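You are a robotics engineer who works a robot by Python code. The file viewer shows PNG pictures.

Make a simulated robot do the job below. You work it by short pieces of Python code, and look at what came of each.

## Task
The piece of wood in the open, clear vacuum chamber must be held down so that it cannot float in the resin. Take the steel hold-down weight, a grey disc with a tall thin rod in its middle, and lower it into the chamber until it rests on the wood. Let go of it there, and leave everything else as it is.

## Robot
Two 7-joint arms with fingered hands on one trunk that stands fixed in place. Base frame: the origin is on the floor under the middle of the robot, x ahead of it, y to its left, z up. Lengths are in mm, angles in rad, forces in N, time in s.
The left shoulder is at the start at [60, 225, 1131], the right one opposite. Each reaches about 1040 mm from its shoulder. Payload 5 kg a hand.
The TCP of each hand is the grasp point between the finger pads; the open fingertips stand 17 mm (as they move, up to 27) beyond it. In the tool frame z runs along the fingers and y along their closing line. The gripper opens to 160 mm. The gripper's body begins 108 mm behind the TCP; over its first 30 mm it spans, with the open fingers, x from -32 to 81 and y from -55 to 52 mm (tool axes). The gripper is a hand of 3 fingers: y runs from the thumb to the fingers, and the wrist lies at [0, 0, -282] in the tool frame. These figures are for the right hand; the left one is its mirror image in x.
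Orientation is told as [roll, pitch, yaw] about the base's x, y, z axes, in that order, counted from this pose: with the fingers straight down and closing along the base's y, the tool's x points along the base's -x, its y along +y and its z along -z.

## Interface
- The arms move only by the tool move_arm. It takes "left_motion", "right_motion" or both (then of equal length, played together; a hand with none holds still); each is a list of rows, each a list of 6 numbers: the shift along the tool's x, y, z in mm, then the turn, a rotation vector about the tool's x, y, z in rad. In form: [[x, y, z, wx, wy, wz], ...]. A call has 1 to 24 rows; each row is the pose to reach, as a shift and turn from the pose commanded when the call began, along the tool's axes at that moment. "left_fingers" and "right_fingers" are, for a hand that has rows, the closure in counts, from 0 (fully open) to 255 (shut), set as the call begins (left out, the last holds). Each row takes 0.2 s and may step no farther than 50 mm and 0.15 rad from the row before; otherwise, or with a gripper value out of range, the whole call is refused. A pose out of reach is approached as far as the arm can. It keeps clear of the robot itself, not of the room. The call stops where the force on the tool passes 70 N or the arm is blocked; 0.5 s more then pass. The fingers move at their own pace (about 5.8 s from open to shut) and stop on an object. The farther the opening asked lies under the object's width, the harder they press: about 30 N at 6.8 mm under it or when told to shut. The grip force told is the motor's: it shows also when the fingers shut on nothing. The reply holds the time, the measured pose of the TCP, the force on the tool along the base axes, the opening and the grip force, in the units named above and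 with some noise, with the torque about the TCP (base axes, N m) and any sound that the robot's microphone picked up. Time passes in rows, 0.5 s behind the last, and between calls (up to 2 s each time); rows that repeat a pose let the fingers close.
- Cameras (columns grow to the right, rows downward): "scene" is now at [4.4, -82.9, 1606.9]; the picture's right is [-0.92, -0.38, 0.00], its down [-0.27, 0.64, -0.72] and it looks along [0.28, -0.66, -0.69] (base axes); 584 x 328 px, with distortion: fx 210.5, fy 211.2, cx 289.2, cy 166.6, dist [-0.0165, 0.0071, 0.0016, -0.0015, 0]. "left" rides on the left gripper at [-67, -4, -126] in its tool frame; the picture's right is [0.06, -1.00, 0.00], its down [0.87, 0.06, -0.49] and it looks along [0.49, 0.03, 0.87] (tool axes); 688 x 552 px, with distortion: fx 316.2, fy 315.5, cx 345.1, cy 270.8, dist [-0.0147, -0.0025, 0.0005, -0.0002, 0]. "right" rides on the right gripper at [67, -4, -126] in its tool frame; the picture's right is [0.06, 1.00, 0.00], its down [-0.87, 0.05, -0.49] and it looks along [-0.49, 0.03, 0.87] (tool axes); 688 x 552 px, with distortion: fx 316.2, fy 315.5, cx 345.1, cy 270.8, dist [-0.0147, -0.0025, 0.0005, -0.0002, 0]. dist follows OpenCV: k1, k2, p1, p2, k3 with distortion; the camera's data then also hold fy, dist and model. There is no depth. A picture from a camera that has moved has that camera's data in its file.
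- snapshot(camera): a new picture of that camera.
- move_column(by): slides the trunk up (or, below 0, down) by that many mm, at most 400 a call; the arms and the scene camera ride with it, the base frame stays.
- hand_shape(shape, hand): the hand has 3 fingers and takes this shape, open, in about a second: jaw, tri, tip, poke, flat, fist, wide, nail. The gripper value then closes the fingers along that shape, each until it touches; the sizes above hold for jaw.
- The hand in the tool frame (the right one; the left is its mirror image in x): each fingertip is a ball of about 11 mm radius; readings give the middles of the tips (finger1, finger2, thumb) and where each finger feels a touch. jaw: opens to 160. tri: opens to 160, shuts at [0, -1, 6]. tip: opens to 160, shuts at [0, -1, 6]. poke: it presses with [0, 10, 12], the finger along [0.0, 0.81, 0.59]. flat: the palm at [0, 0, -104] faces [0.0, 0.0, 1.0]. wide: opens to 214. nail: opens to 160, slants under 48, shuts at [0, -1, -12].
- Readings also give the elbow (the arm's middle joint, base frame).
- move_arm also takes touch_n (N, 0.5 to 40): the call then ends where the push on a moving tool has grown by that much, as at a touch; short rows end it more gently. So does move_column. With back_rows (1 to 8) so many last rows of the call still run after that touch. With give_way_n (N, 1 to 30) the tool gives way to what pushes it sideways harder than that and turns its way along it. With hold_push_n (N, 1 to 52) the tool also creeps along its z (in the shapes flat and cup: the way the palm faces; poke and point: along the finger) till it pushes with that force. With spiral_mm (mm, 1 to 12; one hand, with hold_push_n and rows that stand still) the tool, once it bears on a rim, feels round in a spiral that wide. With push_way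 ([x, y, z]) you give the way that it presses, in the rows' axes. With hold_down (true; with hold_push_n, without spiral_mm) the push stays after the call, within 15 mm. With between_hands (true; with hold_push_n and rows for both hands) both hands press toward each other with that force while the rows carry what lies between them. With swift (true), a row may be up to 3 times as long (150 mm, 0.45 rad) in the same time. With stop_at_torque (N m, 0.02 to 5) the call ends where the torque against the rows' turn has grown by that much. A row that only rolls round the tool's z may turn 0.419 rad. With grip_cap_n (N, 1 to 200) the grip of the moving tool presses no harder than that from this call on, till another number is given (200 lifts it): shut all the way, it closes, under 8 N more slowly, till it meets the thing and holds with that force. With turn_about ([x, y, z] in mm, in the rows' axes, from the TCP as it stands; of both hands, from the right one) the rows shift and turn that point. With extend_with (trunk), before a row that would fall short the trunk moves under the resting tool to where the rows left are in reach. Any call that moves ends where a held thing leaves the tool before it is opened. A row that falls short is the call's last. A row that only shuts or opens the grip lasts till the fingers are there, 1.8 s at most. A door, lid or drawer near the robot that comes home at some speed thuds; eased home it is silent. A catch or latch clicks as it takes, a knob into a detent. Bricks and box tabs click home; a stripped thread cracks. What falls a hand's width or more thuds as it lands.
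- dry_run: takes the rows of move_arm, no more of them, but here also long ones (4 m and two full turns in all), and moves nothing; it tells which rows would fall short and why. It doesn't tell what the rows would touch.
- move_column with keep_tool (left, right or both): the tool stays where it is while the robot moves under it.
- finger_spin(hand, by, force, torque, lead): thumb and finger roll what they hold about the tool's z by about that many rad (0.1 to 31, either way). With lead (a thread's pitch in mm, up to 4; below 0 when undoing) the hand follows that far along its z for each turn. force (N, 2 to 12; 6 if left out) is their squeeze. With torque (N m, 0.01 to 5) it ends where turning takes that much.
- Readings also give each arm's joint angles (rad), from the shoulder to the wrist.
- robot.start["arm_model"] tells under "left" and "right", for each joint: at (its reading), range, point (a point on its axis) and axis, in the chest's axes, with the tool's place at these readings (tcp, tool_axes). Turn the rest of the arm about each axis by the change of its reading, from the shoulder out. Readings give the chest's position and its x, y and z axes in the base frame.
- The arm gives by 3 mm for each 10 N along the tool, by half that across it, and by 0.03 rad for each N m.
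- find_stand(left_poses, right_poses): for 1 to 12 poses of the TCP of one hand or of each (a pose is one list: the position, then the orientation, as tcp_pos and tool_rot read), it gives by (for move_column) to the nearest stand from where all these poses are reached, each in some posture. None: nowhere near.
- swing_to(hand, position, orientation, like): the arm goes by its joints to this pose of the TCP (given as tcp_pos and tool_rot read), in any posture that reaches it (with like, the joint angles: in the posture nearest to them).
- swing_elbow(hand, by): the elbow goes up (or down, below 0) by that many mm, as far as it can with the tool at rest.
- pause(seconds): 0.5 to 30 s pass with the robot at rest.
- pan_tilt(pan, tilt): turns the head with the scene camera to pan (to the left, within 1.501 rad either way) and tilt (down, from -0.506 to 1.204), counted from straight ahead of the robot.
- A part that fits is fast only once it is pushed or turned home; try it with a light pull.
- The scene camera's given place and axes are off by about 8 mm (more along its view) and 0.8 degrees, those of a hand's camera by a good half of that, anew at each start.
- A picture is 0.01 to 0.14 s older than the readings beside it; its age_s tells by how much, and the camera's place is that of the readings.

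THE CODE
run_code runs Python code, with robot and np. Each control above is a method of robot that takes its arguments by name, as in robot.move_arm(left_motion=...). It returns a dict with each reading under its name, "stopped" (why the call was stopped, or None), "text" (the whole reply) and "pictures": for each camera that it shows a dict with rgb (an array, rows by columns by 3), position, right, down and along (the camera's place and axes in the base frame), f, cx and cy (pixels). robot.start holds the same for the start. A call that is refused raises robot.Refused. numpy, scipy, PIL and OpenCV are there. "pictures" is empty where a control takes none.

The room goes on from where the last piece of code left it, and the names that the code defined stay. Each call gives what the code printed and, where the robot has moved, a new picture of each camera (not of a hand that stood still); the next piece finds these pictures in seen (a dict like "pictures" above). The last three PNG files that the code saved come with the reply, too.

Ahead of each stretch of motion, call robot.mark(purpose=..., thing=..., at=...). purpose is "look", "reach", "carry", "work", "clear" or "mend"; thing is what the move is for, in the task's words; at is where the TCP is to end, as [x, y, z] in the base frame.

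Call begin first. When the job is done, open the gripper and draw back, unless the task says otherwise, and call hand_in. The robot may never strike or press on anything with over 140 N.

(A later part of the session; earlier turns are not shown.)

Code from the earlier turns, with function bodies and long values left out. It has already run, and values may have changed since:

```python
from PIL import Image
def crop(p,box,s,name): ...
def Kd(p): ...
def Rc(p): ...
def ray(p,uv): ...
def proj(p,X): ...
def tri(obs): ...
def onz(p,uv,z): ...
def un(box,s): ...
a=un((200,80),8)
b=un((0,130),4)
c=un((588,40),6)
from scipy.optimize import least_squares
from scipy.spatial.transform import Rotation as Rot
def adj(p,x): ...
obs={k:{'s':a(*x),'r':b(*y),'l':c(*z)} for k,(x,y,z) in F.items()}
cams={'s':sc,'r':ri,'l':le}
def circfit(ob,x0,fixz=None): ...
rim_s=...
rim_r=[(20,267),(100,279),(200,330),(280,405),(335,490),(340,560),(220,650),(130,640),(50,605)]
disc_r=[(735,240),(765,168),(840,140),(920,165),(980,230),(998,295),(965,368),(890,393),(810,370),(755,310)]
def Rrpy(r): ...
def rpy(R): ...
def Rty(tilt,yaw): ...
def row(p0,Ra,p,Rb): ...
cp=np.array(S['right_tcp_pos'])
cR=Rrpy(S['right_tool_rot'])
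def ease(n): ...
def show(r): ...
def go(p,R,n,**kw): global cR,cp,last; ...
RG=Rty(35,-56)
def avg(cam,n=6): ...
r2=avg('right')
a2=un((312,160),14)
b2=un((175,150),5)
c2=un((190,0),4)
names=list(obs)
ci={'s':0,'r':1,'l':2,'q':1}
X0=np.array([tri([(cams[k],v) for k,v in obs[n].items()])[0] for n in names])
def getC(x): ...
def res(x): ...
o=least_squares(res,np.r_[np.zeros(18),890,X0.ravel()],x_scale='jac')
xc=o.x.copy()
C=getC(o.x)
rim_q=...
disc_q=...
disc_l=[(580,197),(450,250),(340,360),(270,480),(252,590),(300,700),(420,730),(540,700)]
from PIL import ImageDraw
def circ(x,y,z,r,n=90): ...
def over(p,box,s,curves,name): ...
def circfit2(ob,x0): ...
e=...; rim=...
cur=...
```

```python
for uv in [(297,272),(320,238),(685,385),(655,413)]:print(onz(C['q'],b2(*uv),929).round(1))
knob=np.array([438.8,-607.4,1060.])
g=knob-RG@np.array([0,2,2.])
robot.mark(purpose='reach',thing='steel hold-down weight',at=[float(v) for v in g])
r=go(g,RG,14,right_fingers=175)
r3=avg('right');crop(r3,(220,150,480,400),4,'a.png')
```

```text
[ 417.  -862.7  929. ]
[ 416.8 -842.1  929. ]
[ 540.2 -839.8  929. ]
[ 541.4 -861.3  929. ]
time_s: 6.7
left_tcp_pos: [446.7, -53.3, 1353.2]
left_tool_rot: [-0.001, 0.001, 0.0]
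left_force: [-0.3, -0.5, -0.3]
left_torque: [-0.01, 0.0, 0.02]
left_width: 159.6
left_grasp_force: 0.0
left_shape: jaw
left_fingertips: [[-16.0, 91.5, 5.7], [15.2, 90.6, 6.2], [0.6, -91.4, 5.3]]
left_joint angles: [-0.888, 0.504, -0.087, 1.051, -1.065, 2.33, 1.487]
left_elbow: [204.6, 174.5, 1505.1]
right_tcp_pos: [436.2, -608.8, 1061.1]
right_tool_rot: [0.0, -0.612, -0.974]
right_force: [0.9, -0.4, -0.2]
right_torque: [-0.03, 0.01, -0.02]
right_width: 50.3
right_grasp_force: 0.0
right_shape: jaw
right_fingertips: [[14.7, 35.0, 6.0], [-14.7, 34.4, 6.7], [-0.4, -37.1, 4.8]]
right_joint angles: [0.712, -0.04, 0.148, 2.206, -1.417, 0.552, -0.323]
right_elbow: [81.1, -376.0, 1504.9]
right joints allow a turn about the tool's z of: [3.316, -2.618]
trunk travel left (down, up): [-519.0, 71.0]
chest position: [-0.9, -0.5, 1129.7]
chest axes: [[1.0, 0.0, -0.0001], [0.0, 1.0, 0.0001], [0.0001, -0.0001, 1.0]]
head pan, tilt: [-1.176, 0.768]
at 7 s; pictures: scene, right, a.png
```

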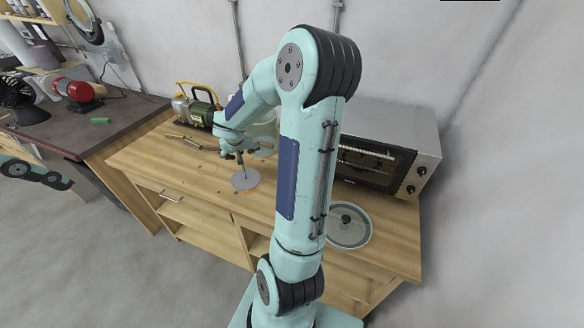

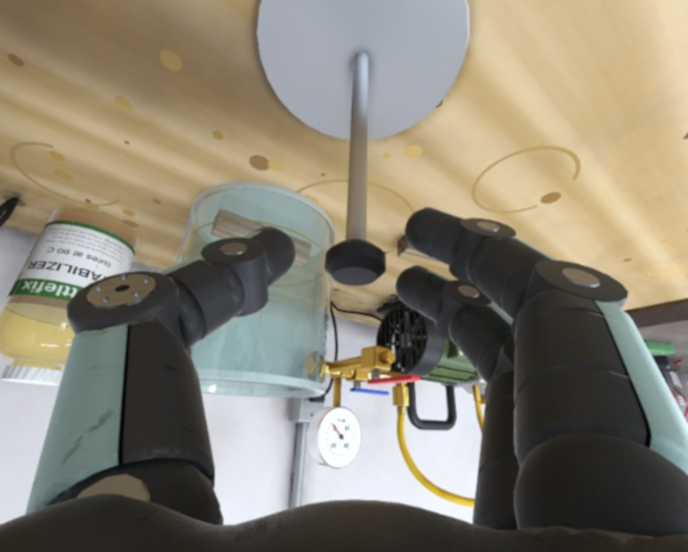

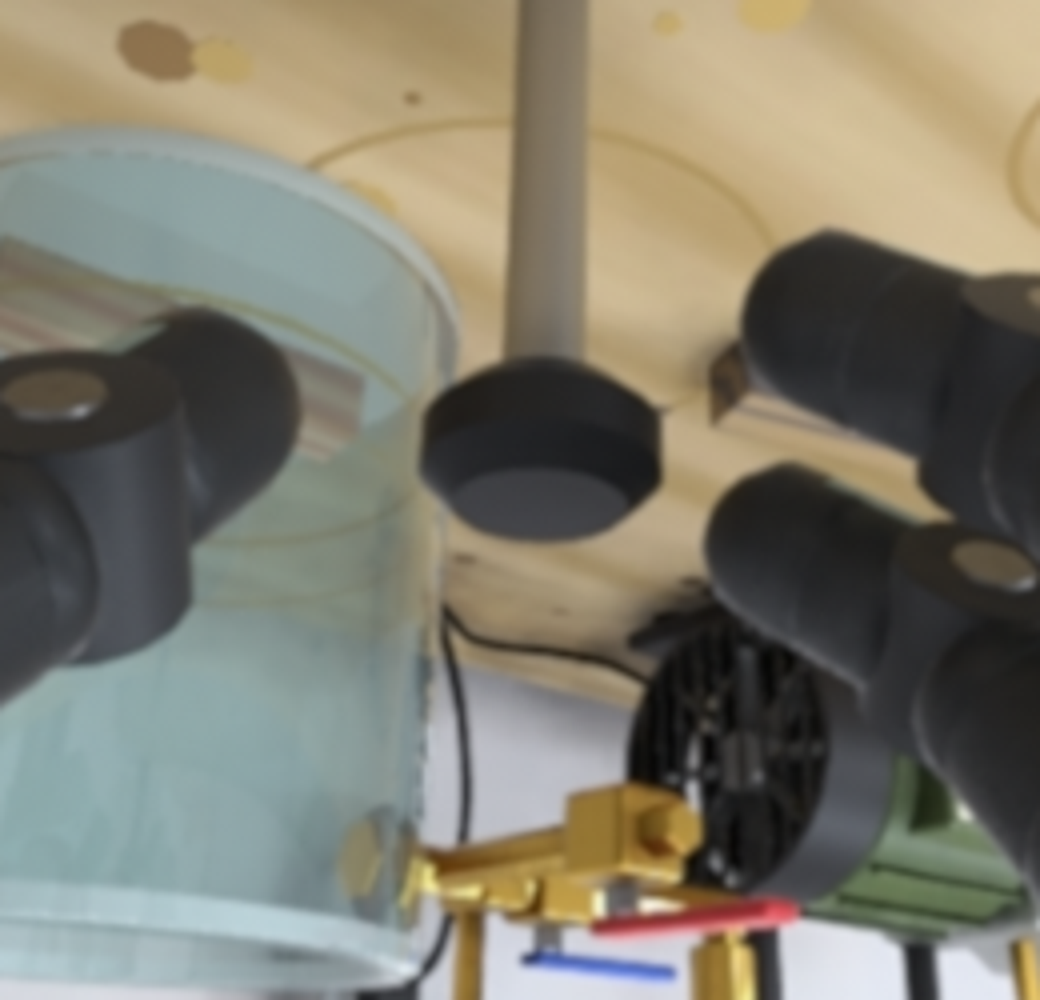

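```python
q3=adj(r3,xc[6:12])
tp=np.array(last['right_tcp_pos']);tR=Rrpy(last['right_tool_rot'])
def ball(p,c,r):
    v=c-p['position'];v/=np.linalg.norm(v);e1=np.cross(v,[0,0,1]);e1/=np.linalg.norm(e1);e2=np.cross(v,e1);t=np.linspace(0,2*np.pi,50)
    return c+r*(np.outer(np.cos(t),e1)+np.outer(np.sin(t),e2))
tips=[tp+tR@np.array(t) for t in last['right_fingertips']]
a3=un((220,150),4)
top=tri([(q3,a3(543,503)),(C['q'],a2(420,592))]);print('top',top)
print(np.round(tips,1))
cur=[ball(q3,t,11) for t in tips]+[circ(knob[0],knob[1],1060+3.6,13.8),circ(knob[0],knob[1],1060-3.6,13.8),circ(knob[0],knob[1],1067,9.7)]
over(q3,(220,150,480,400),4,cur,'a.png')
over(q3,(150,0,500,420),3,[circ(rim[0],rim[1],rim[2],90),circ(rim[0],rim[1],899,90),circ(438.6,-607,905.5,69)],'b.png')
```

```text
top (array([ 440.4, -608. , 1066.4]), [1.0, 1.0])
[[ 460.3 -582.  1047.7]
 [ 473.6 -602.6 1064.1]
 [ 407.2 -632.2 1057.4]]
at 7 s; pictures: a.png, b.png
```

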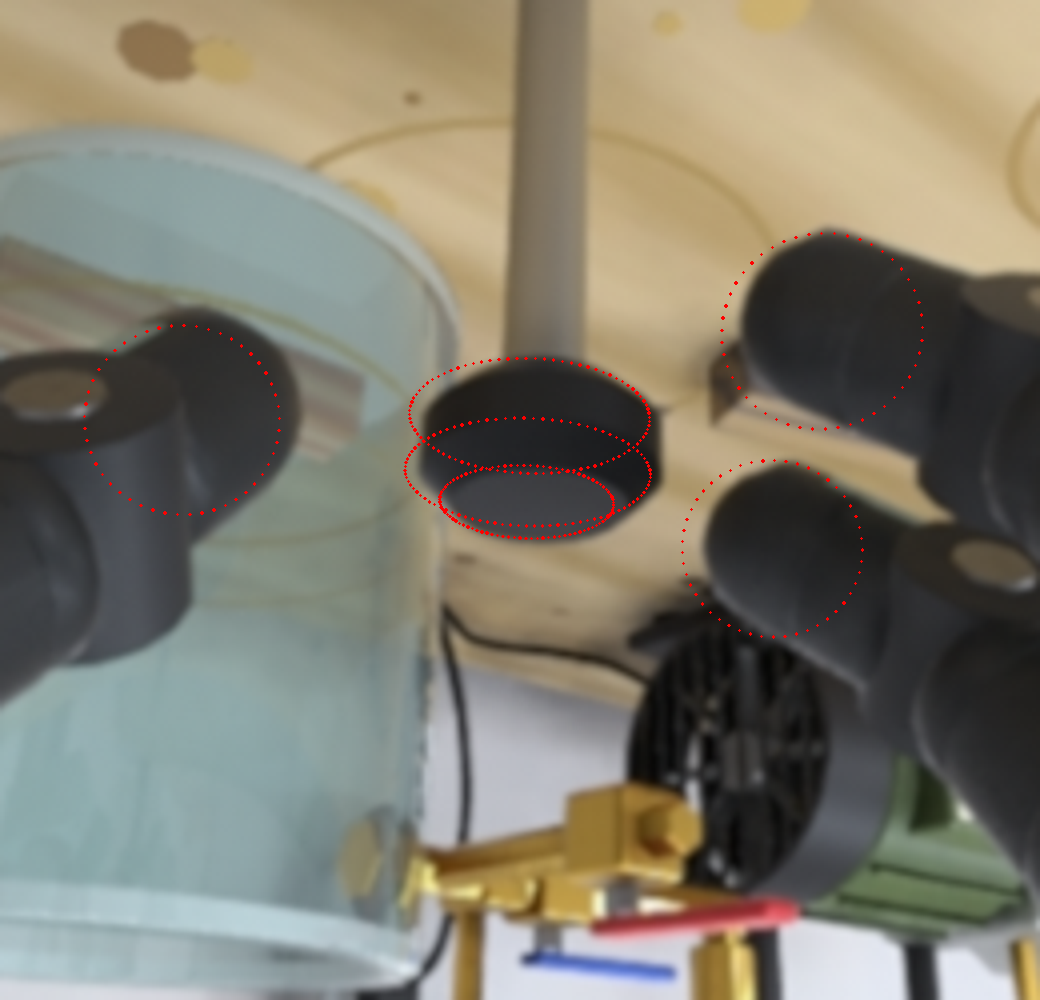

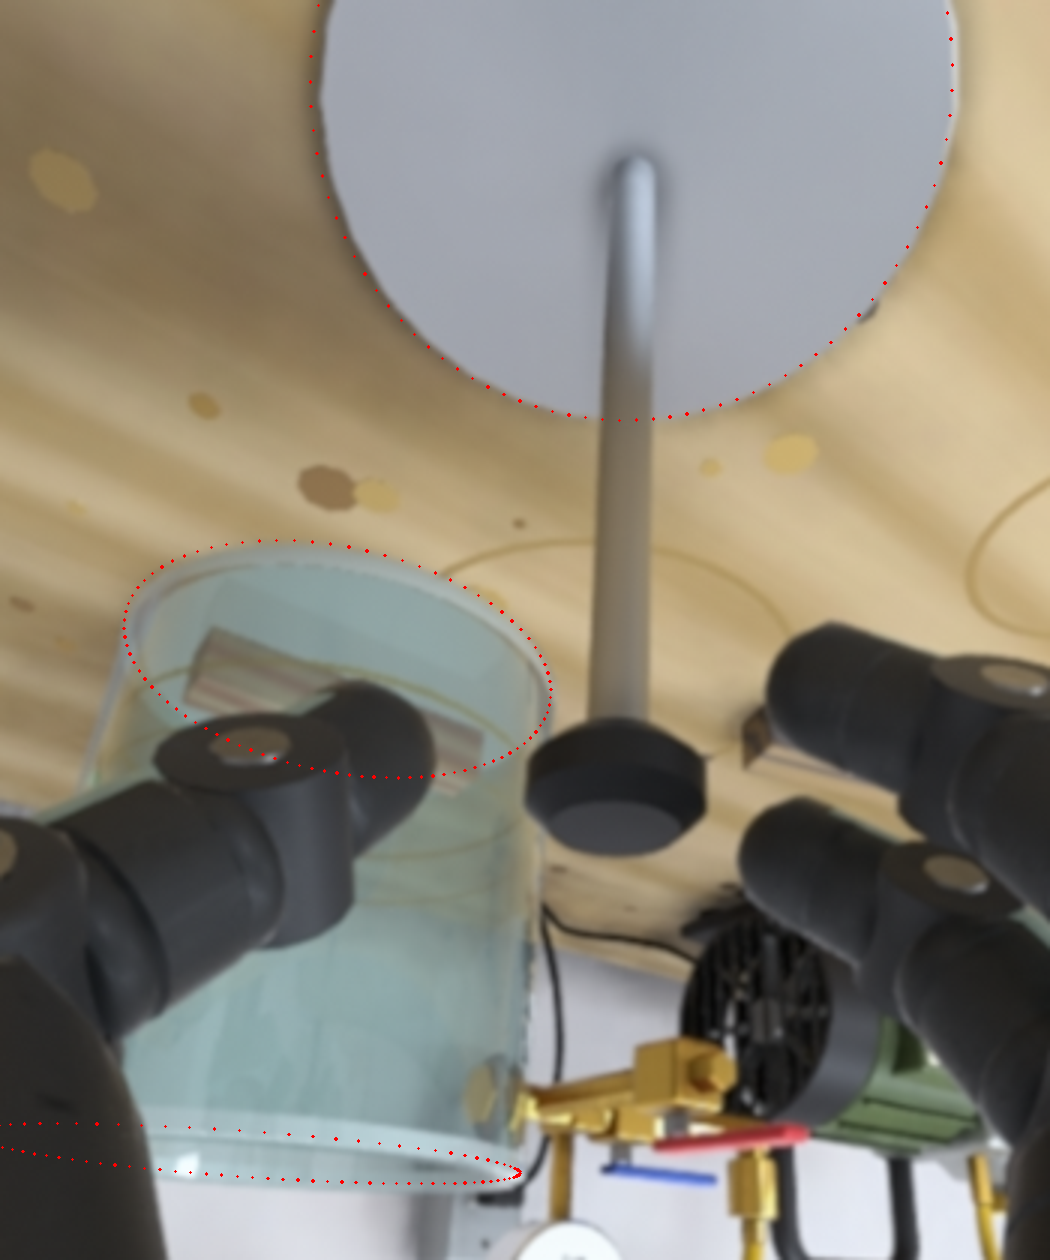

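```python
g=g+[0,0,-1]
robot.mark(purpose='reach',thing='steel hold-down weight',at=[float(v) for v in g])
r=go(g,RG,6,right_fingers=255)
r4=avg('right');crop(r4,(220,150,480,400),4,'a.png')
```

```text
time_s: 10.2
left_tcp_pos: [446.7, -53.5, 1353.1]
left_tool_rot: [-0.001, 0.001, 0.0]
left_force: [0.4, -0.8, 0.1]
left_torque: [0.0, -0.04, -0.04]
left_width: 159.6
left_grasp_force: 0.0
left_shape: jaw
left_fingertips: [[-16.0, 91.5, 5.7], [15.2, 90.6, 6.2], [0.6, -91.4, 5.3]]
left_joint angles: [-0.888, 0.504, -0.087, 1.051, -1.065, 2.33, 1.487]
left_elbow: [204.5, 172.5, 1504.2]
right_tcp_pos: [434.8, -607.7, 1059.0]
right_tool_rot: [-0.003, -0.614, -0.972]
right_force: [-0.1, 0.1, 0.0]
right_torque: [-0.09, 0.07, 0.0]
right_width: 16.7
right_grasp_force: 30.2
right_shape: jaw
right_fingertips: [[15.0, 16.7, 4.5], [-14.9, 16.8, 5.6], [-0.3, -16.6, 3.5]]
right_touch: [[10.3, 16.3, 0.4], [-10.3, 12.5, 1.6], [2.4, -9.3, 2.2]]
right_joint angles: [0.71, -0.042, 0.148, 2.213, -1.431, 0.555, -0.312]
right_elbow: [77.6, -370.1, 1509.4]
right joints allow a turn about the tool's z of: [3.316, -2.618]
trunk travel left (down, up): [-519.0, 71.0]
chest position: [-0.9, -0.7, 1129.7]
chest axes: [[1.0, 0.0, -0.0001], [0.0, 1.0, 0.0003], [0.0001, -0.0003, 1.0]]
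head pan, tilt: [-1.176, 0.768]
at 10 s; pictures: scene, right, a.png
```

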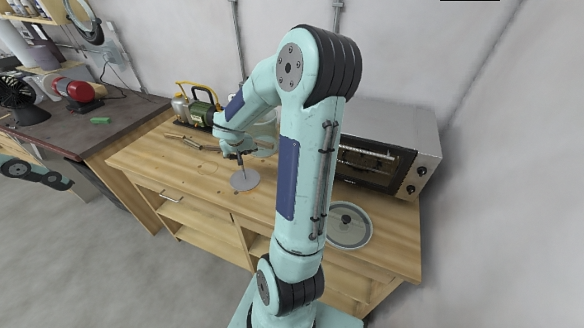

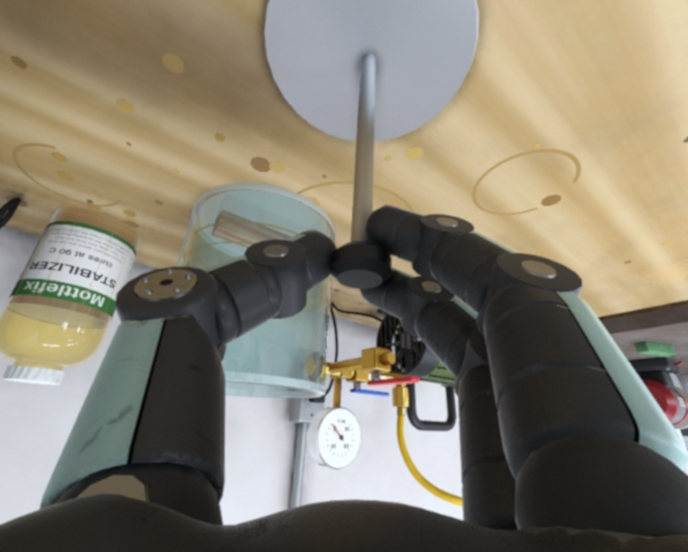

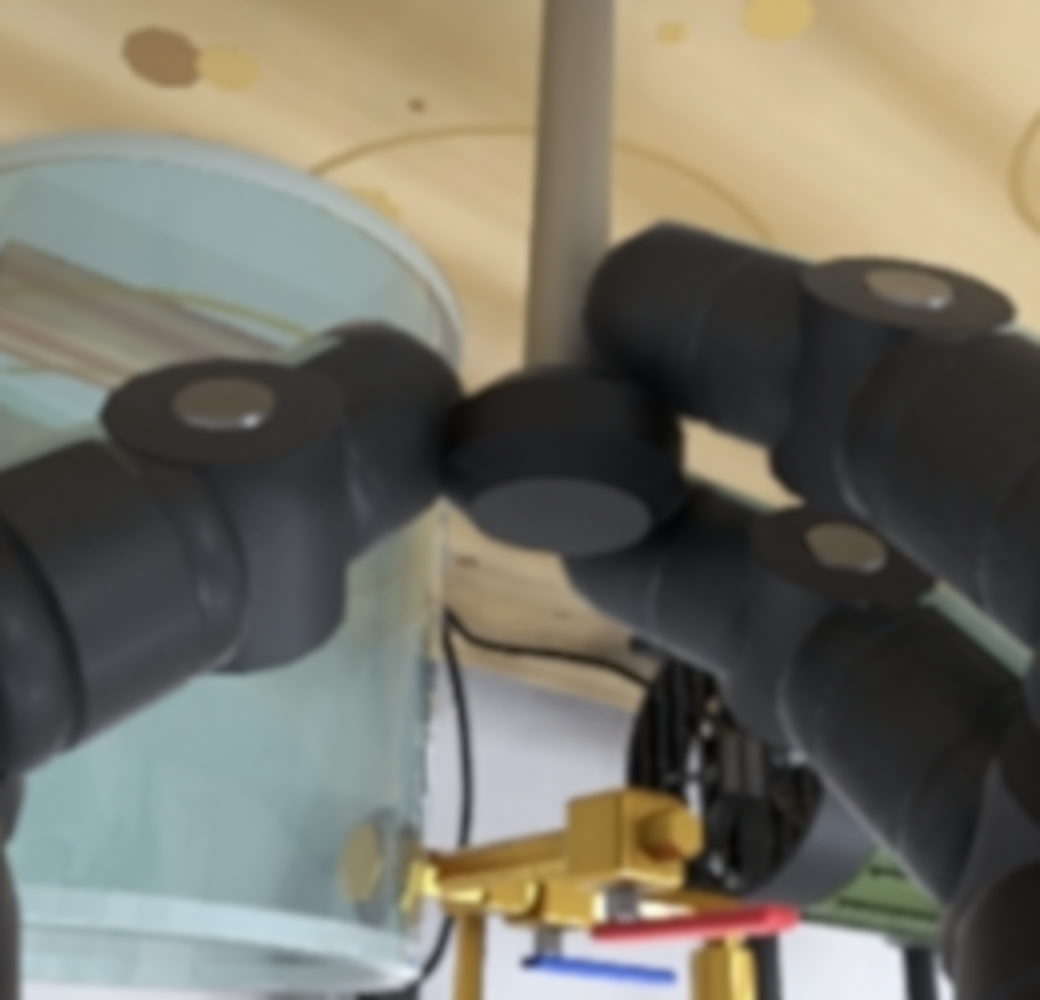

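```python
p=g+[0,0,35]
robot.mark(purpose='carry',thing='steel hold-down weight',at=[float(v) for v in p])
r=go(p,RG,5)
r5=avg('right');crop(r5,(220,150,480,400),4,'a.png');crop(r5,(230,0,520,200),4,'b.png')
```

```text
time_s: 12.1
left_tcp_pos: [447.0, -53.6, 1353.0]
left_tool_rot: [-0.001, 0.001, 0.0]
left_force: [0.3, -0.1, 1.0]
left_torque: [-0.01, -0.01, -0.01]
left_width: 159.6
left_grasp_force: 0.1
left_shape: jaw
left_fingertips: [[-16.0, 91.5, 5.7], [15.2, 90.6, 6.2], [0.6, -91.4, 5.3]]
left_joint angles: [-0.888, 0.504, -0.087, 1.051, -1.065, 2.33, 1.487]
left_elbow: [204.5, 172.5, 1504.2]
right_tcp_pos: [436.3, -607.8, 1095.9]
right_tool_rot: [-0.001, -0.611, -0.975]
right_force: [-0.2, -0.2, -6.1]
right_torque: [-0.06, 0.04, -0.02]
right_width: 16.0
right_grasp_force: 30.3
right_shape: jaw
right_fingertips: [[15.0, 16.7, 4.5], [-14.6, 15.7, 5.4], [-0.3, -16.6, 3.5]]
right_touch: [[10.3, 15.5, 1.9], [-10.1, 11.0, 2.5], [2.4, -8.9, 2.2]]
right_joint angles: [0.684, -0.094, 0.147, 2.162, -1.262, 0.616, -0.515]
right_elbow: [64.7, -359.0, 1512.8]
right joints allow a turn about the tool's z of: [3.491, -2.443]
trunk travel left (down, up): [-519.0, 71.0]
chest position: [-0.7, -0.8, 1129.7]
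chest axes: [[1.0, 0.0, -0.0003], [0.0, 1.0, 0.0005], [0.0003, -0.0005, 1.0]]
head pan, tilt: [-1.176, 0.768]
at 12 s; pictures: scene, right, a.png, b.png
```

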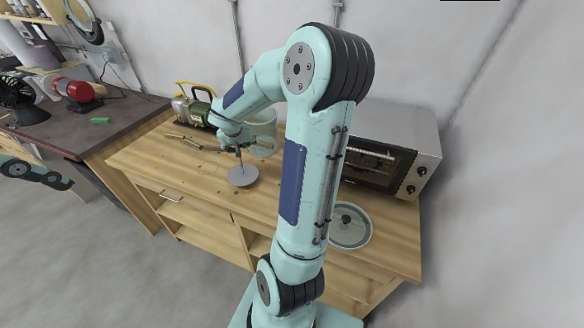

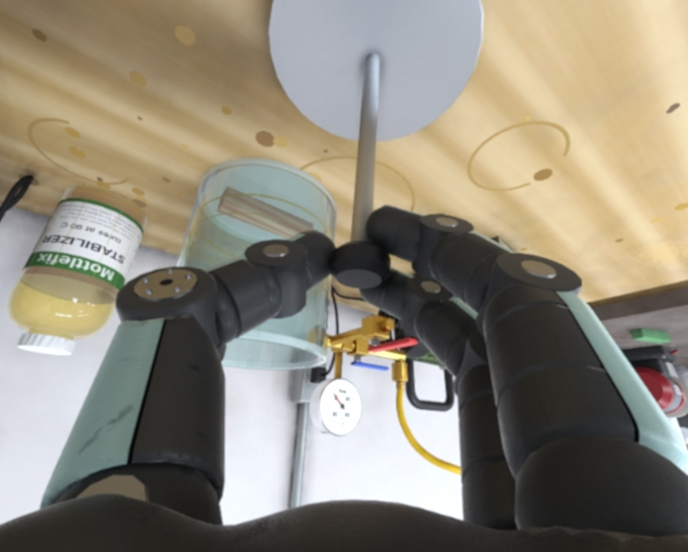

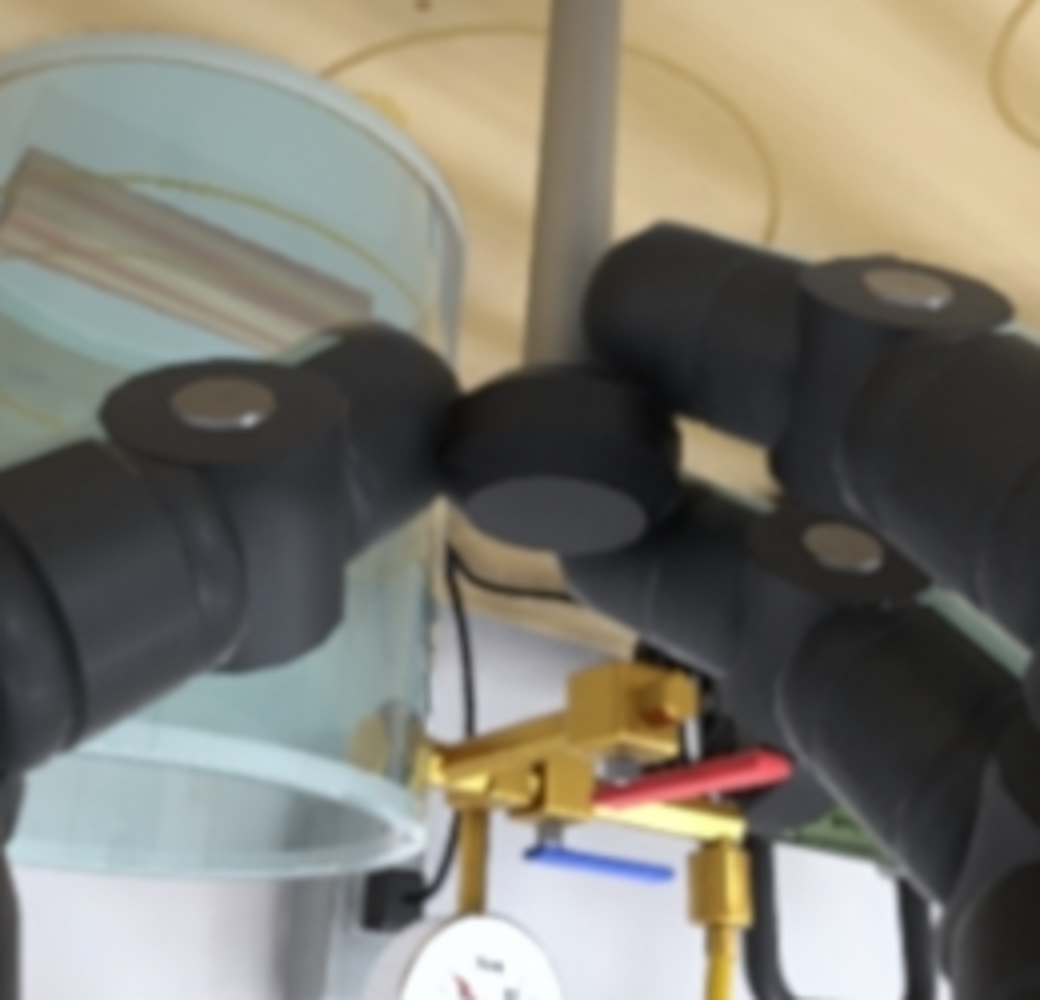

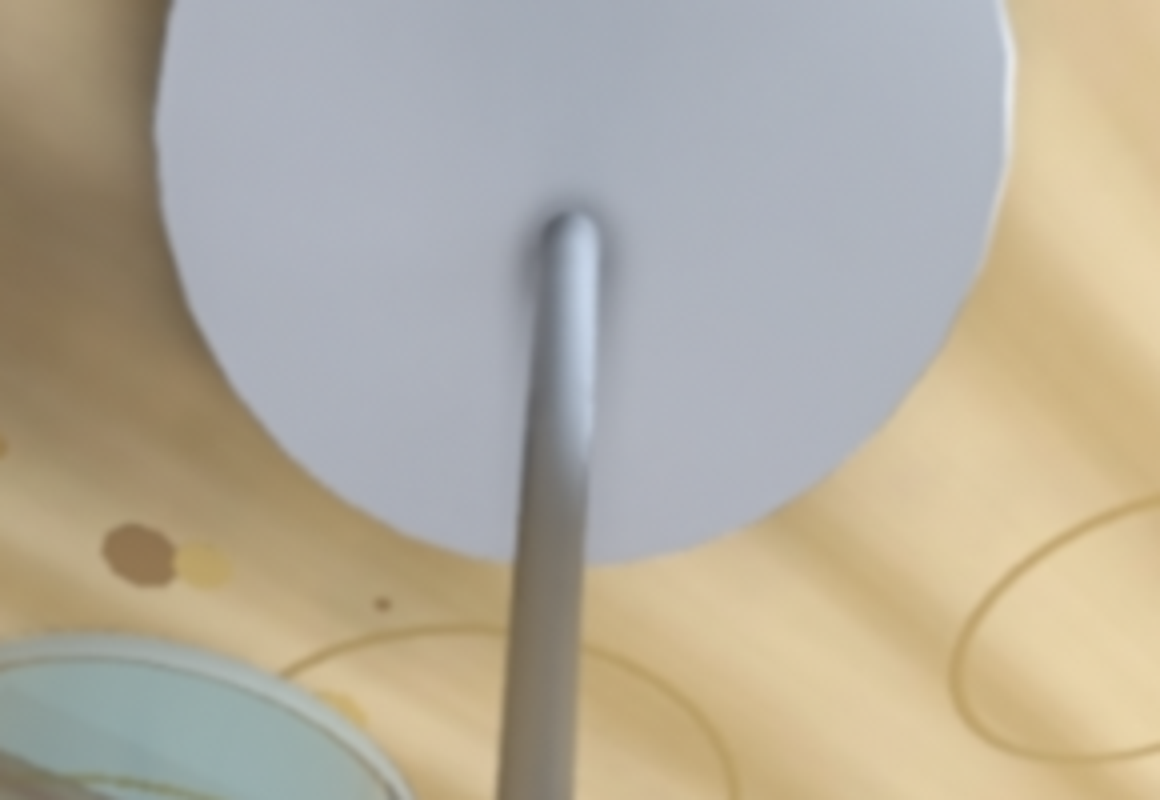

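```python
def toolcam(p,rd):
    q=adj(p,xc[6:12]);return q
def hang(p,knobtop_uv,edge):
    q=adj(p,xc[6:12])
    o,v=ray(q,knobtop_uv);kt=o+v*dk
    def r(x):
        n=np.array([x[0],x[1],-1]);n/=np.linalg.norm(n);c_=kt+n*x[2];out=[]
        for uv in edge:
            o,v=ray(q,uv);X=o+v*((c_-o)@n)/(v@n);out.append(np.linalg.norm(X-c_)-69)
        return out
    s=least_squares(r,[0,0,161]);n=np.array([s.x[0],s.x[1],-1]);n/=np.linalg.norm(n)
    return kt,n,kt+n*s.x[2],s.x[2],np.round(s.fun,1)
dk=np.linalg.norm(top[0]-q3['position'])-1
d5=un((230,0),4)
e5=[d5(*u) for u in [(172,10),(156,130),(190,305),(290,462),(440,552),(660,558),(820,484),(945,345),(1005,185),(1015,60)]]
kt,n,dc,L,e=hang(r5,a3(556,515),e5);print(kt,n,dc,L,e)
d3=un((150,0),3)
print(hang(r3,a3(543,503),[d3(*u) for u in [(328,10),(321,100),(352,230),(425,340),(540,408),(720,407),(830,345),(915,235),(958,90)]]))
tp=np.array(last['right_tcp_pos']);print('disc rel',dc-tp,'knobtop rel',kt-tp)
q5=adj(r5,xc[6:12])
over(q5,(170,140,380,390),5,[circ(rim[0],rim[1],rim[2],90),circ(rim[0],rim[1],rim[2],83),circ(rim[0],rim[1],899,90),np.array([[417,-862.7,929],[416.8,-842,929],[540.2,-839.8,929],[541.4,-861.3,929]])],'a.png')
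print('port',tri([(C['r'],b(258,600)),(q3,a3(358,860))]),tri([(C['s'],a(360,290)),(q3,a3(358,860))]))
```

```text
[ 441.19124655 -605.03248378 1102.40800627] [ 0.02660924  0.02101326 -0.99942503] [ 445.48026049 -601.64545779  941.31552478] 161.18515805437144 [-0.1 -0.2 -0.5  0.6  0.6 -0.5 -0.3 -0.2  0.1  0.7]
(array([ 440.52610321, -606.62278639, 1066.59490489]), array([ 0.00157419, -0.0057778 , -0.99998207]), array([ 440.78322103, -607.56649343,  903.26442752]), np.float64(163.33340604636288), array([ 0.3, -0.1, -0.7,  0.3,  0.4,  0. , -0.3, -0.5,  0.7]))
disc rel [   9.18026049    6.15454221 -154.58447522] knobtop rel [4.89124655 2.76751622 6.50800627]
port (array([ 561.6, -850.5, 1064.7]), [1.2, 1.2]) (array([ 563.4, -851.8, 1064.4]), [0.4, 0.4])
at 12 s; pictures: a.png
```

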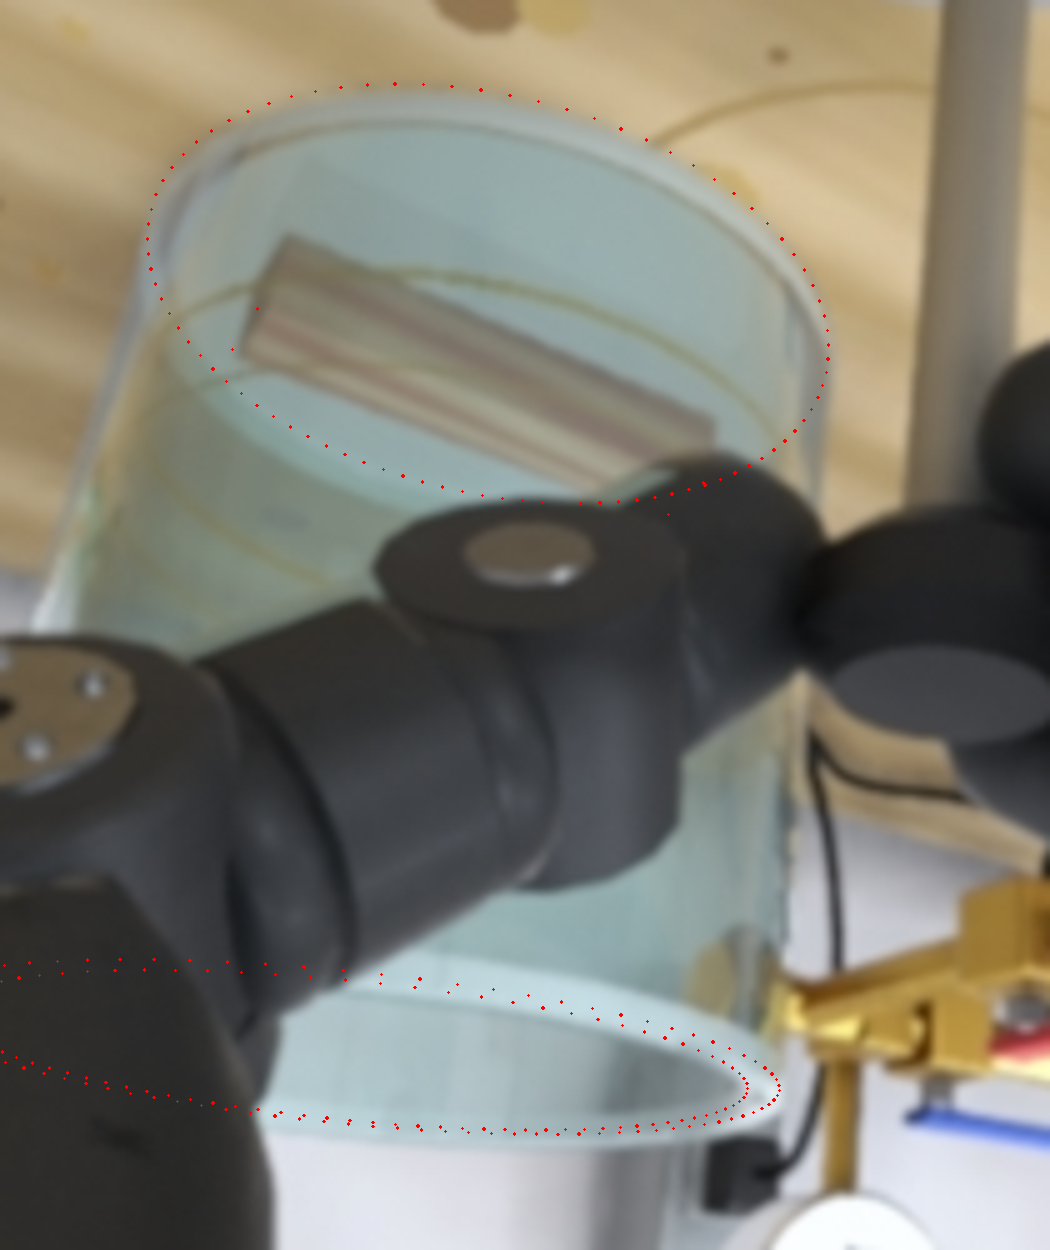

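```python
tR=Rrpy(last['right_tool_rot'])
def ontoolx(q,uv,x):
    o,v=ray(q,uv);o=tR.T@(o-tp);v=tR.T@v;return o+v*(x-o[0])/v[0]
for nm,uv,xs in [('f1 dist',(447,221),(26,29)),('f1 mid',(537,268),(28,31)),('f1 mid out',(581,280),(28,31)),('f1 mid front',(520,253),(28,31)),('th dist',(274,250),(12,15)),('th mid',(160,285),(14,18)),('th mid out',(118,300),(14,18)),('th mid front',(170,267),(14,18)),('f2 dist',(430,287),(-4,-1))]:
    for x in xs:
        t=ontoolx(q5,uv,x);w=tR@t;print(nm,t.round(1),'radial',np.hypot(*(w[:2]-[4,2.5])).round(1),'height',w[2].round(1))
crop(r5,(90,180,688,552),2,'a.png')
```

```text
f1 dist [26.  38.5 -6.9] radial 42.3 height -9.3
f1 dist [ 29.   35.4 -15.5] radial 44.9 height -4.0
f1 mid [ 28.   52.8 -47.7] radial 69.8 height 23.0
f1 mid [ 31.   48.5 -53.7] radial 71.4 height 26.1
f1 mid out [ 28.   62.2 -53.4] radial 78.7 height 27.6
f1 mid out [ 31.   57.2 -58.9] radial 79.2 height 30.4
f1 mid front [ 28.   52.5 -38.1] radial 65.6 height 15.1
f1 mid front [ 31.   48.3 -44.7] radial 67.2 height 18.8
th dist [ 12.  -29.7 -13.9] radial 38.8 height 4.6
th dist [ 15.  -28.3 -20. ] radial 40.8 height 7.8
th mid [ 14.  -57.6 -46.3] radial 73.0 height 29.9
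th mid [ 18.  -53.6 -52.2] radial 73.6 height 32.5
th mid out [ 14.  -64.8 -54.9] radial 81.8 height 37.0
th mid out [ 18.  -60.4 -60.3] radial 81.7 height 39.1
th mid front [ 14.  -59.9 -35.2] radial 72.0 height 20.8
th mid front [ 18.  -55.8 -42. ] radial 72.0 height 24.1
f2 dist [-4.  36.9 -9.2] radial 32.3 height 9.8
f2 dist [ -1.   35.2 -14.1] radial 31.4 height 12.1
at 12 s; pictures: a.png
```

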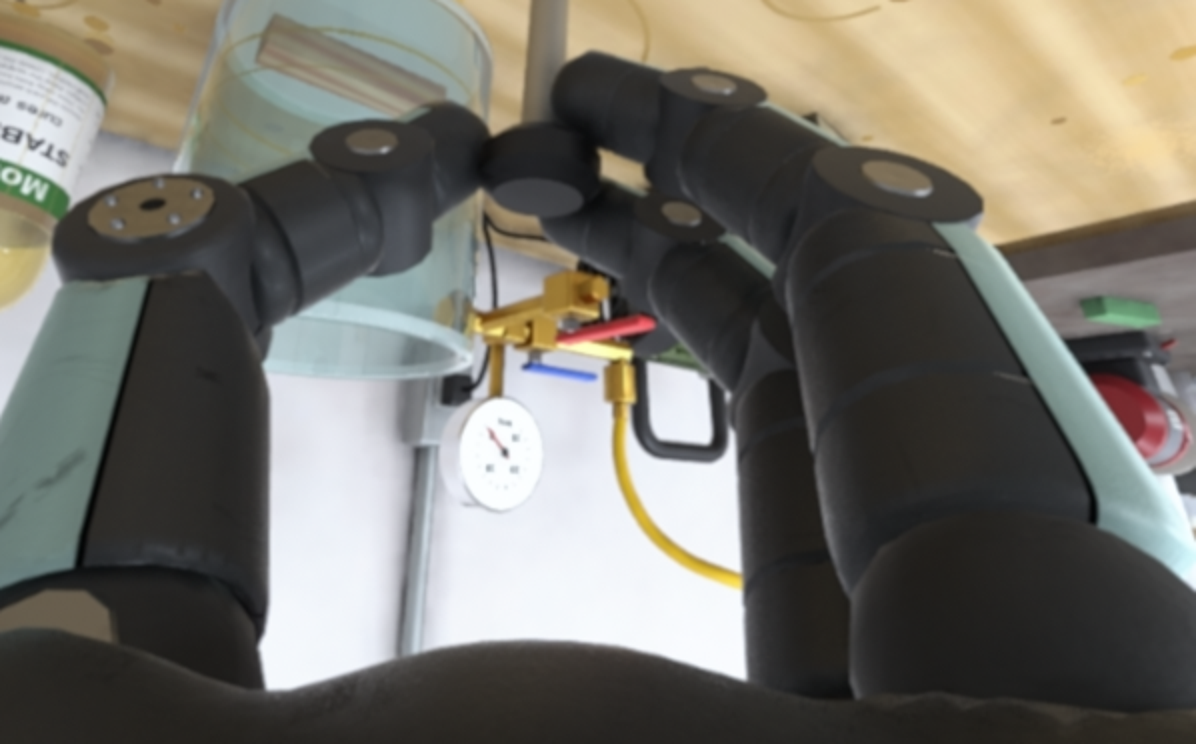

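```python
lean=np.array([0.026,0.024,-1]);lean/=np.linalg.norm(lean)
Q=Rot.from_rotvec(np.cross(lean,[0,0,-1]))
RH=Q.as_matrix()@RG
off=Q.apply(dc-tp);print(off)
tgt=np.array([479.5-off[0],-852.5-off[1],1284])
def bez(Pn,t):
    Pn=np.array(Pn,float)
    while len(Pn)>1:Pn=Pn[:-1]*(1-t)+Pn[1:]*t
    return Pn[0]
ctrl=[cp,[cp[0],cp[1],1240],[cp[0],cp[1]-10,1320],[cp[0]+15,cp[1]-100,1305],tgt]
ts=np.linspace(0,1,400);B=np.array([bez(ctrl,t) for t in ts]);sl=np.r_[0,np.cumsum(np.linalg.norm(np.diff(B,axis=0),axis=1))]
es=ease(24);ps=[bez(ctrl,np.interp(s*sl[-1],sl,ts)) for s in es]
Rs=[Rot.from_rotvec(Q.as_rotvec()*s).as_matrix()@RG for s in es]
clear=[np.hypot(max(0,np.hypot(*(p[:2]+off[:2]-rim[:2]))-160),max(0,p[2]-162-1098)) for p in ps];print(np.round(clear))
rows=[list(map(float,row(cp,cR,p,R))) for p,R in zip(ps,Rs)]
d=robot.dry_run(right_motion=rows);print(d['text'])
if 'every row is in reach' in d['text'] and min(clear)>20:
    robot.mark(purpose='carry',thing='steel hold-down weight',at=[float(v) for v in tgt])
    last=robot.move_arm(right_motion=rows);cp,cR=tgt,RH;print(last['text'])
    r6=avg('right');s6=avg('scene');crop(r6,(230,0,520,200),4,'a.png');crop(s6,(200,60,330,190),8,'b.png')
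```

```text
[   5.15939849    2.44297729 -154.87391007]
[91. 91. 91. 90. 90. 89. 88. 85. 81. 73. 60. 47. 37. 37. 38. 37. 35. 33.
 30. 28. 26. 25. 24. 24.]
every row is in reach
right fingertips at the last pose, as now bent (base frame): [[483.0, -838.0, 1271.0], [496.0, -859.0, 1288.0], [461.0, -866.0, 1282.0]]
time_s: 17.4
left_tcp_pos: [447.6, -52.4, 1352.3]
left_tool_rot: [-0.001, 0.001, 0.0]
left_force: [0.3, -1.3, -0.4]
left_torque: [0.01, 0.0, 0.01]
left_width: 159.6
left_grasp_force: 0.1
left_shape: jaw
left_fingertips: [[-16.0, 91.5, 5.7], [15.2, 90.6, 6.2], [0.6, -91.4, 5.3]]
left_joint angles: [-0.888, 0.504, -0.087, 1.052, -1.063, 2.327, 1.491]
left_elbow: [206.4, 173.3, 1504.7]
right_tcp_pos: [475.0, -855.5, 1282.8]
right_tool_rot: [-0.044, -0.615, -0.949]
right_force: [-0.5, -1.3, -5.9]
right_torque: [-0.03, -0.01, -0.01]
right_width: 16.6
right_grasp_force: 29.5
right_shape: jaw
right_fingertips: [[15.0, 15.9, 5.3], [-14.6, 15.7, 5.4], [-0.3, -16.6, 3.5]]
right_touch: [[10.3, 14.0, 2.0], [-10.1, 11.5, 2.5], [2.5, -9.2, 2.2]]
right_joint angles: [0.784, 0.267, -0.003, 0.979, -0.707, 1.215, -1.747]
right_elbow: [161.5, -449.0, 1450.5]
right joints allow a turn about the tool's z of: [4.887, -1.222]
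trunk travel left (down, up): [-519.0, 71.0]
chest position: [-0.0, 0.5, 1131.8]
chest axes: [[1.0, 0.0, -0.0004], [0.0, 1.0, 0.0007], [0.0004, -0.0007, 1.0]]
head pan, tilt: [-1.176, 0.768]
at 17 s; pictures: scene, right, a.png, b.png
```

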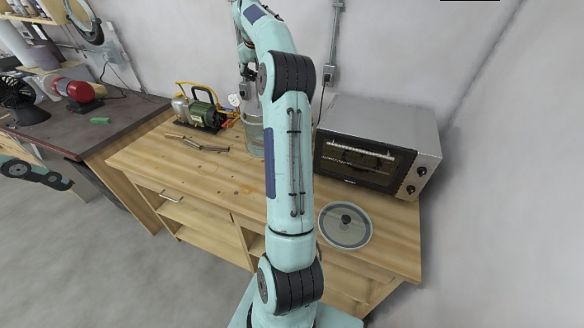

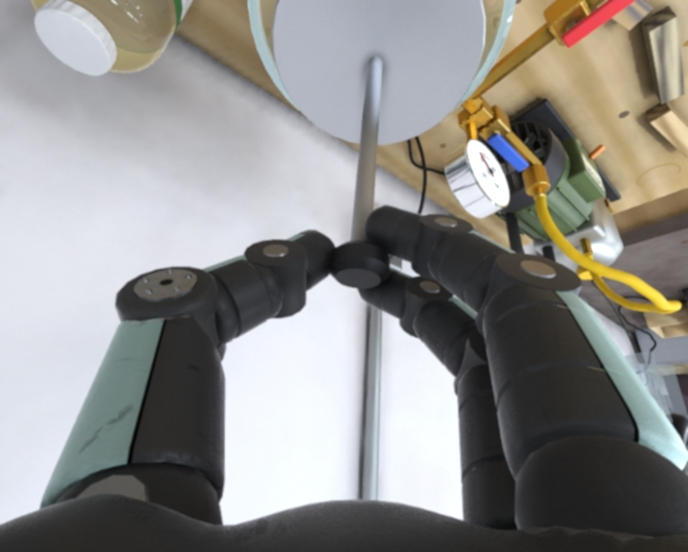

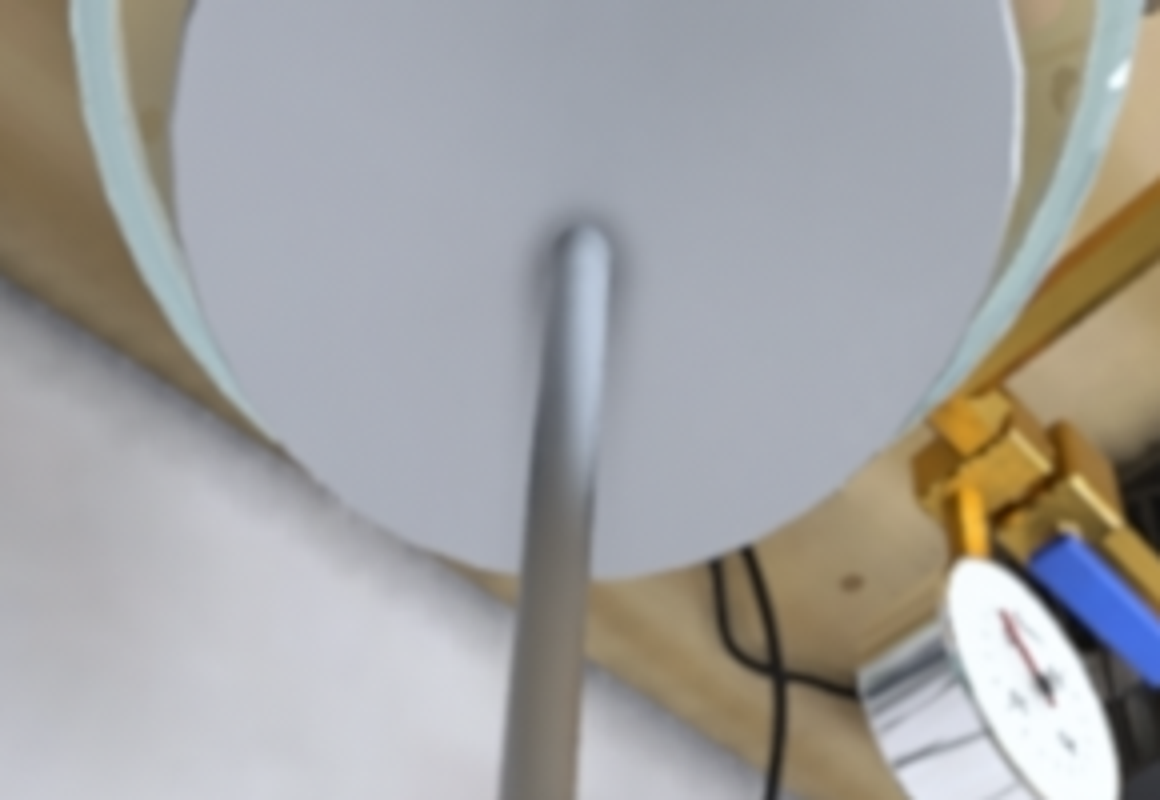

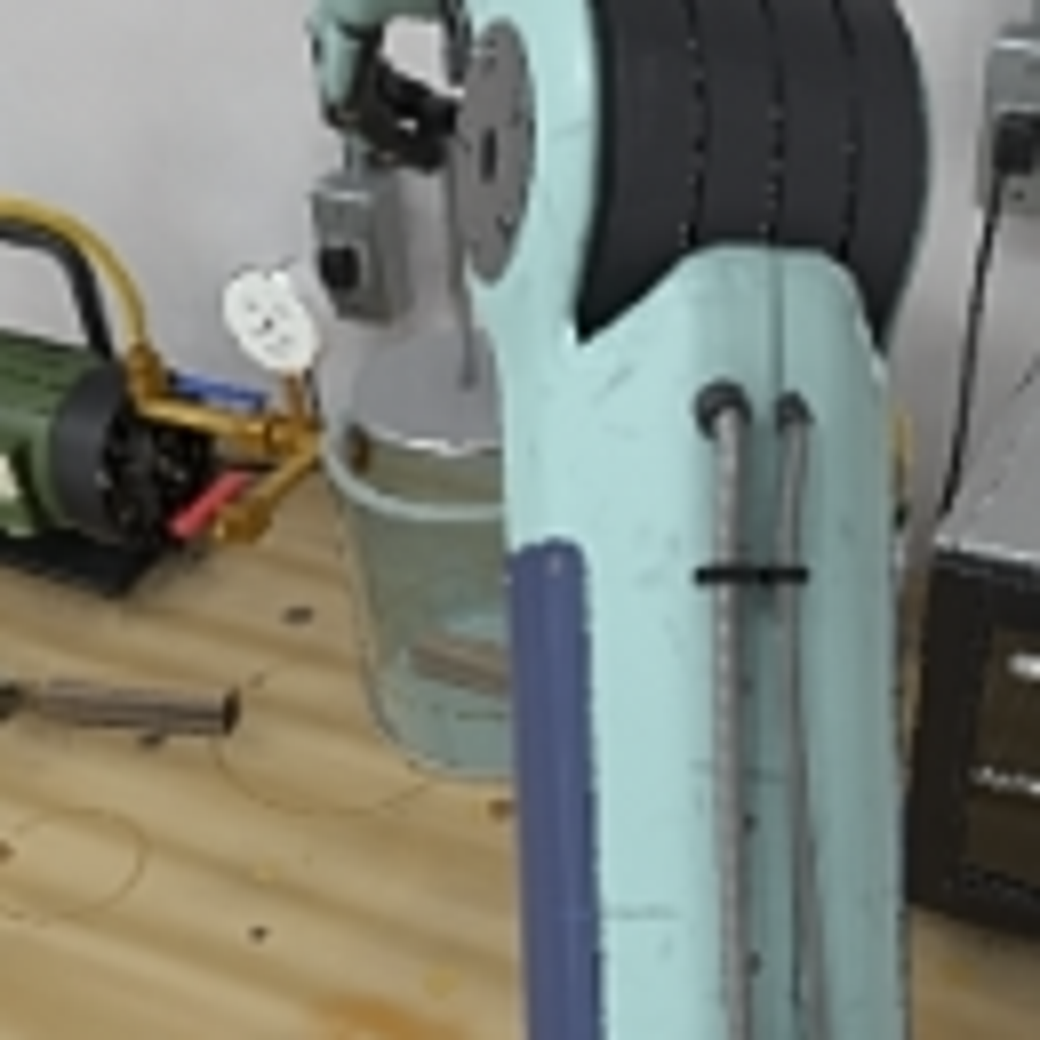

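```python
q6=adj(r6,xc[6:12])
e6=[d5(*u) for u in [(192,10),(173,140),(196,285),(290,455),(430,552),(640,578),(760,540),(885,448),(985,295),(1022,170),(1024,70)]]
kt,n,dc,L,e=hang(r6,a3(556,515),e6);print(kt,n,dc,L,e)
inn=[d5(*u) for u in [(120,10),(133,120),(165,225),(1098,10),(1082,120),(1040,225),(995,290)]]
out=[d5(*u) for u in [(71,10),(88,140),(135,275),(200,378),(1143,10),(1118,140),(1065,255),(990,360)]]
for z in (1095,1097.4,1100):
    print(circfit([(q6,u) for u in inn],[480,-853,z,83],z),circfit([(q6,u) for u in out],[480,-853,z,90],z))
over(q6,(230,0,520,320),4,[circ(rim[0],rim[1],rim[2],90),circ(rim[0],rim[1],rim[2],83),circ(*dc,69),circ(*kt,9.7)],'a.png')
```

```text
[ 480.33111287 -852.81245665 1288.67267139] [ 0.02081236 -0.00304258 -0.99977877] [ 483.68790143 -853.30318813 1127.42014171] 161.2882115223859 [ 0.2 -0.  -0.6  0.2  0.3  0.3 -0.1 -0.5 -0.5  0.4  0.5]
(array([ 483.8, -852. , 1105.8,   83.9]), array([ 0.2, -0. , -0.1, -0.6,  0.5,  0.6, -0.5])) (array([ 485.2, -855.4, 1095. ,   92.4]), array([-0.2, -0.2,  0.1,  0.2, -0.2,  0.6,  0.1, -0.5]))
(array([ 483.1, -851. , 1101.7,   83.1]), array([ 0.2, -0. , -0.1, -0.6,  0.5,  0.6, -0.5])) (array([ 484.4, -854.4, 1096. ,   91.5]), array([-0.2, -0.1,  0.1,  0.2, -0.2,  0.6,  0.1, -0.5]))
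(array([ 482.2, -849.9, 1100. ,   82.3]), array([ 0.2, -0. , -0.1, -0.6,  0.5,  0.6, -0.5])) (array([ 483.5, -853.3, 1100. ,   90.5]), array([-0.1, -0.1,  0.1,  0.2, -0.2,  0.6,  0.1, -0.5]))
at 17 s; pictures: a.png
```

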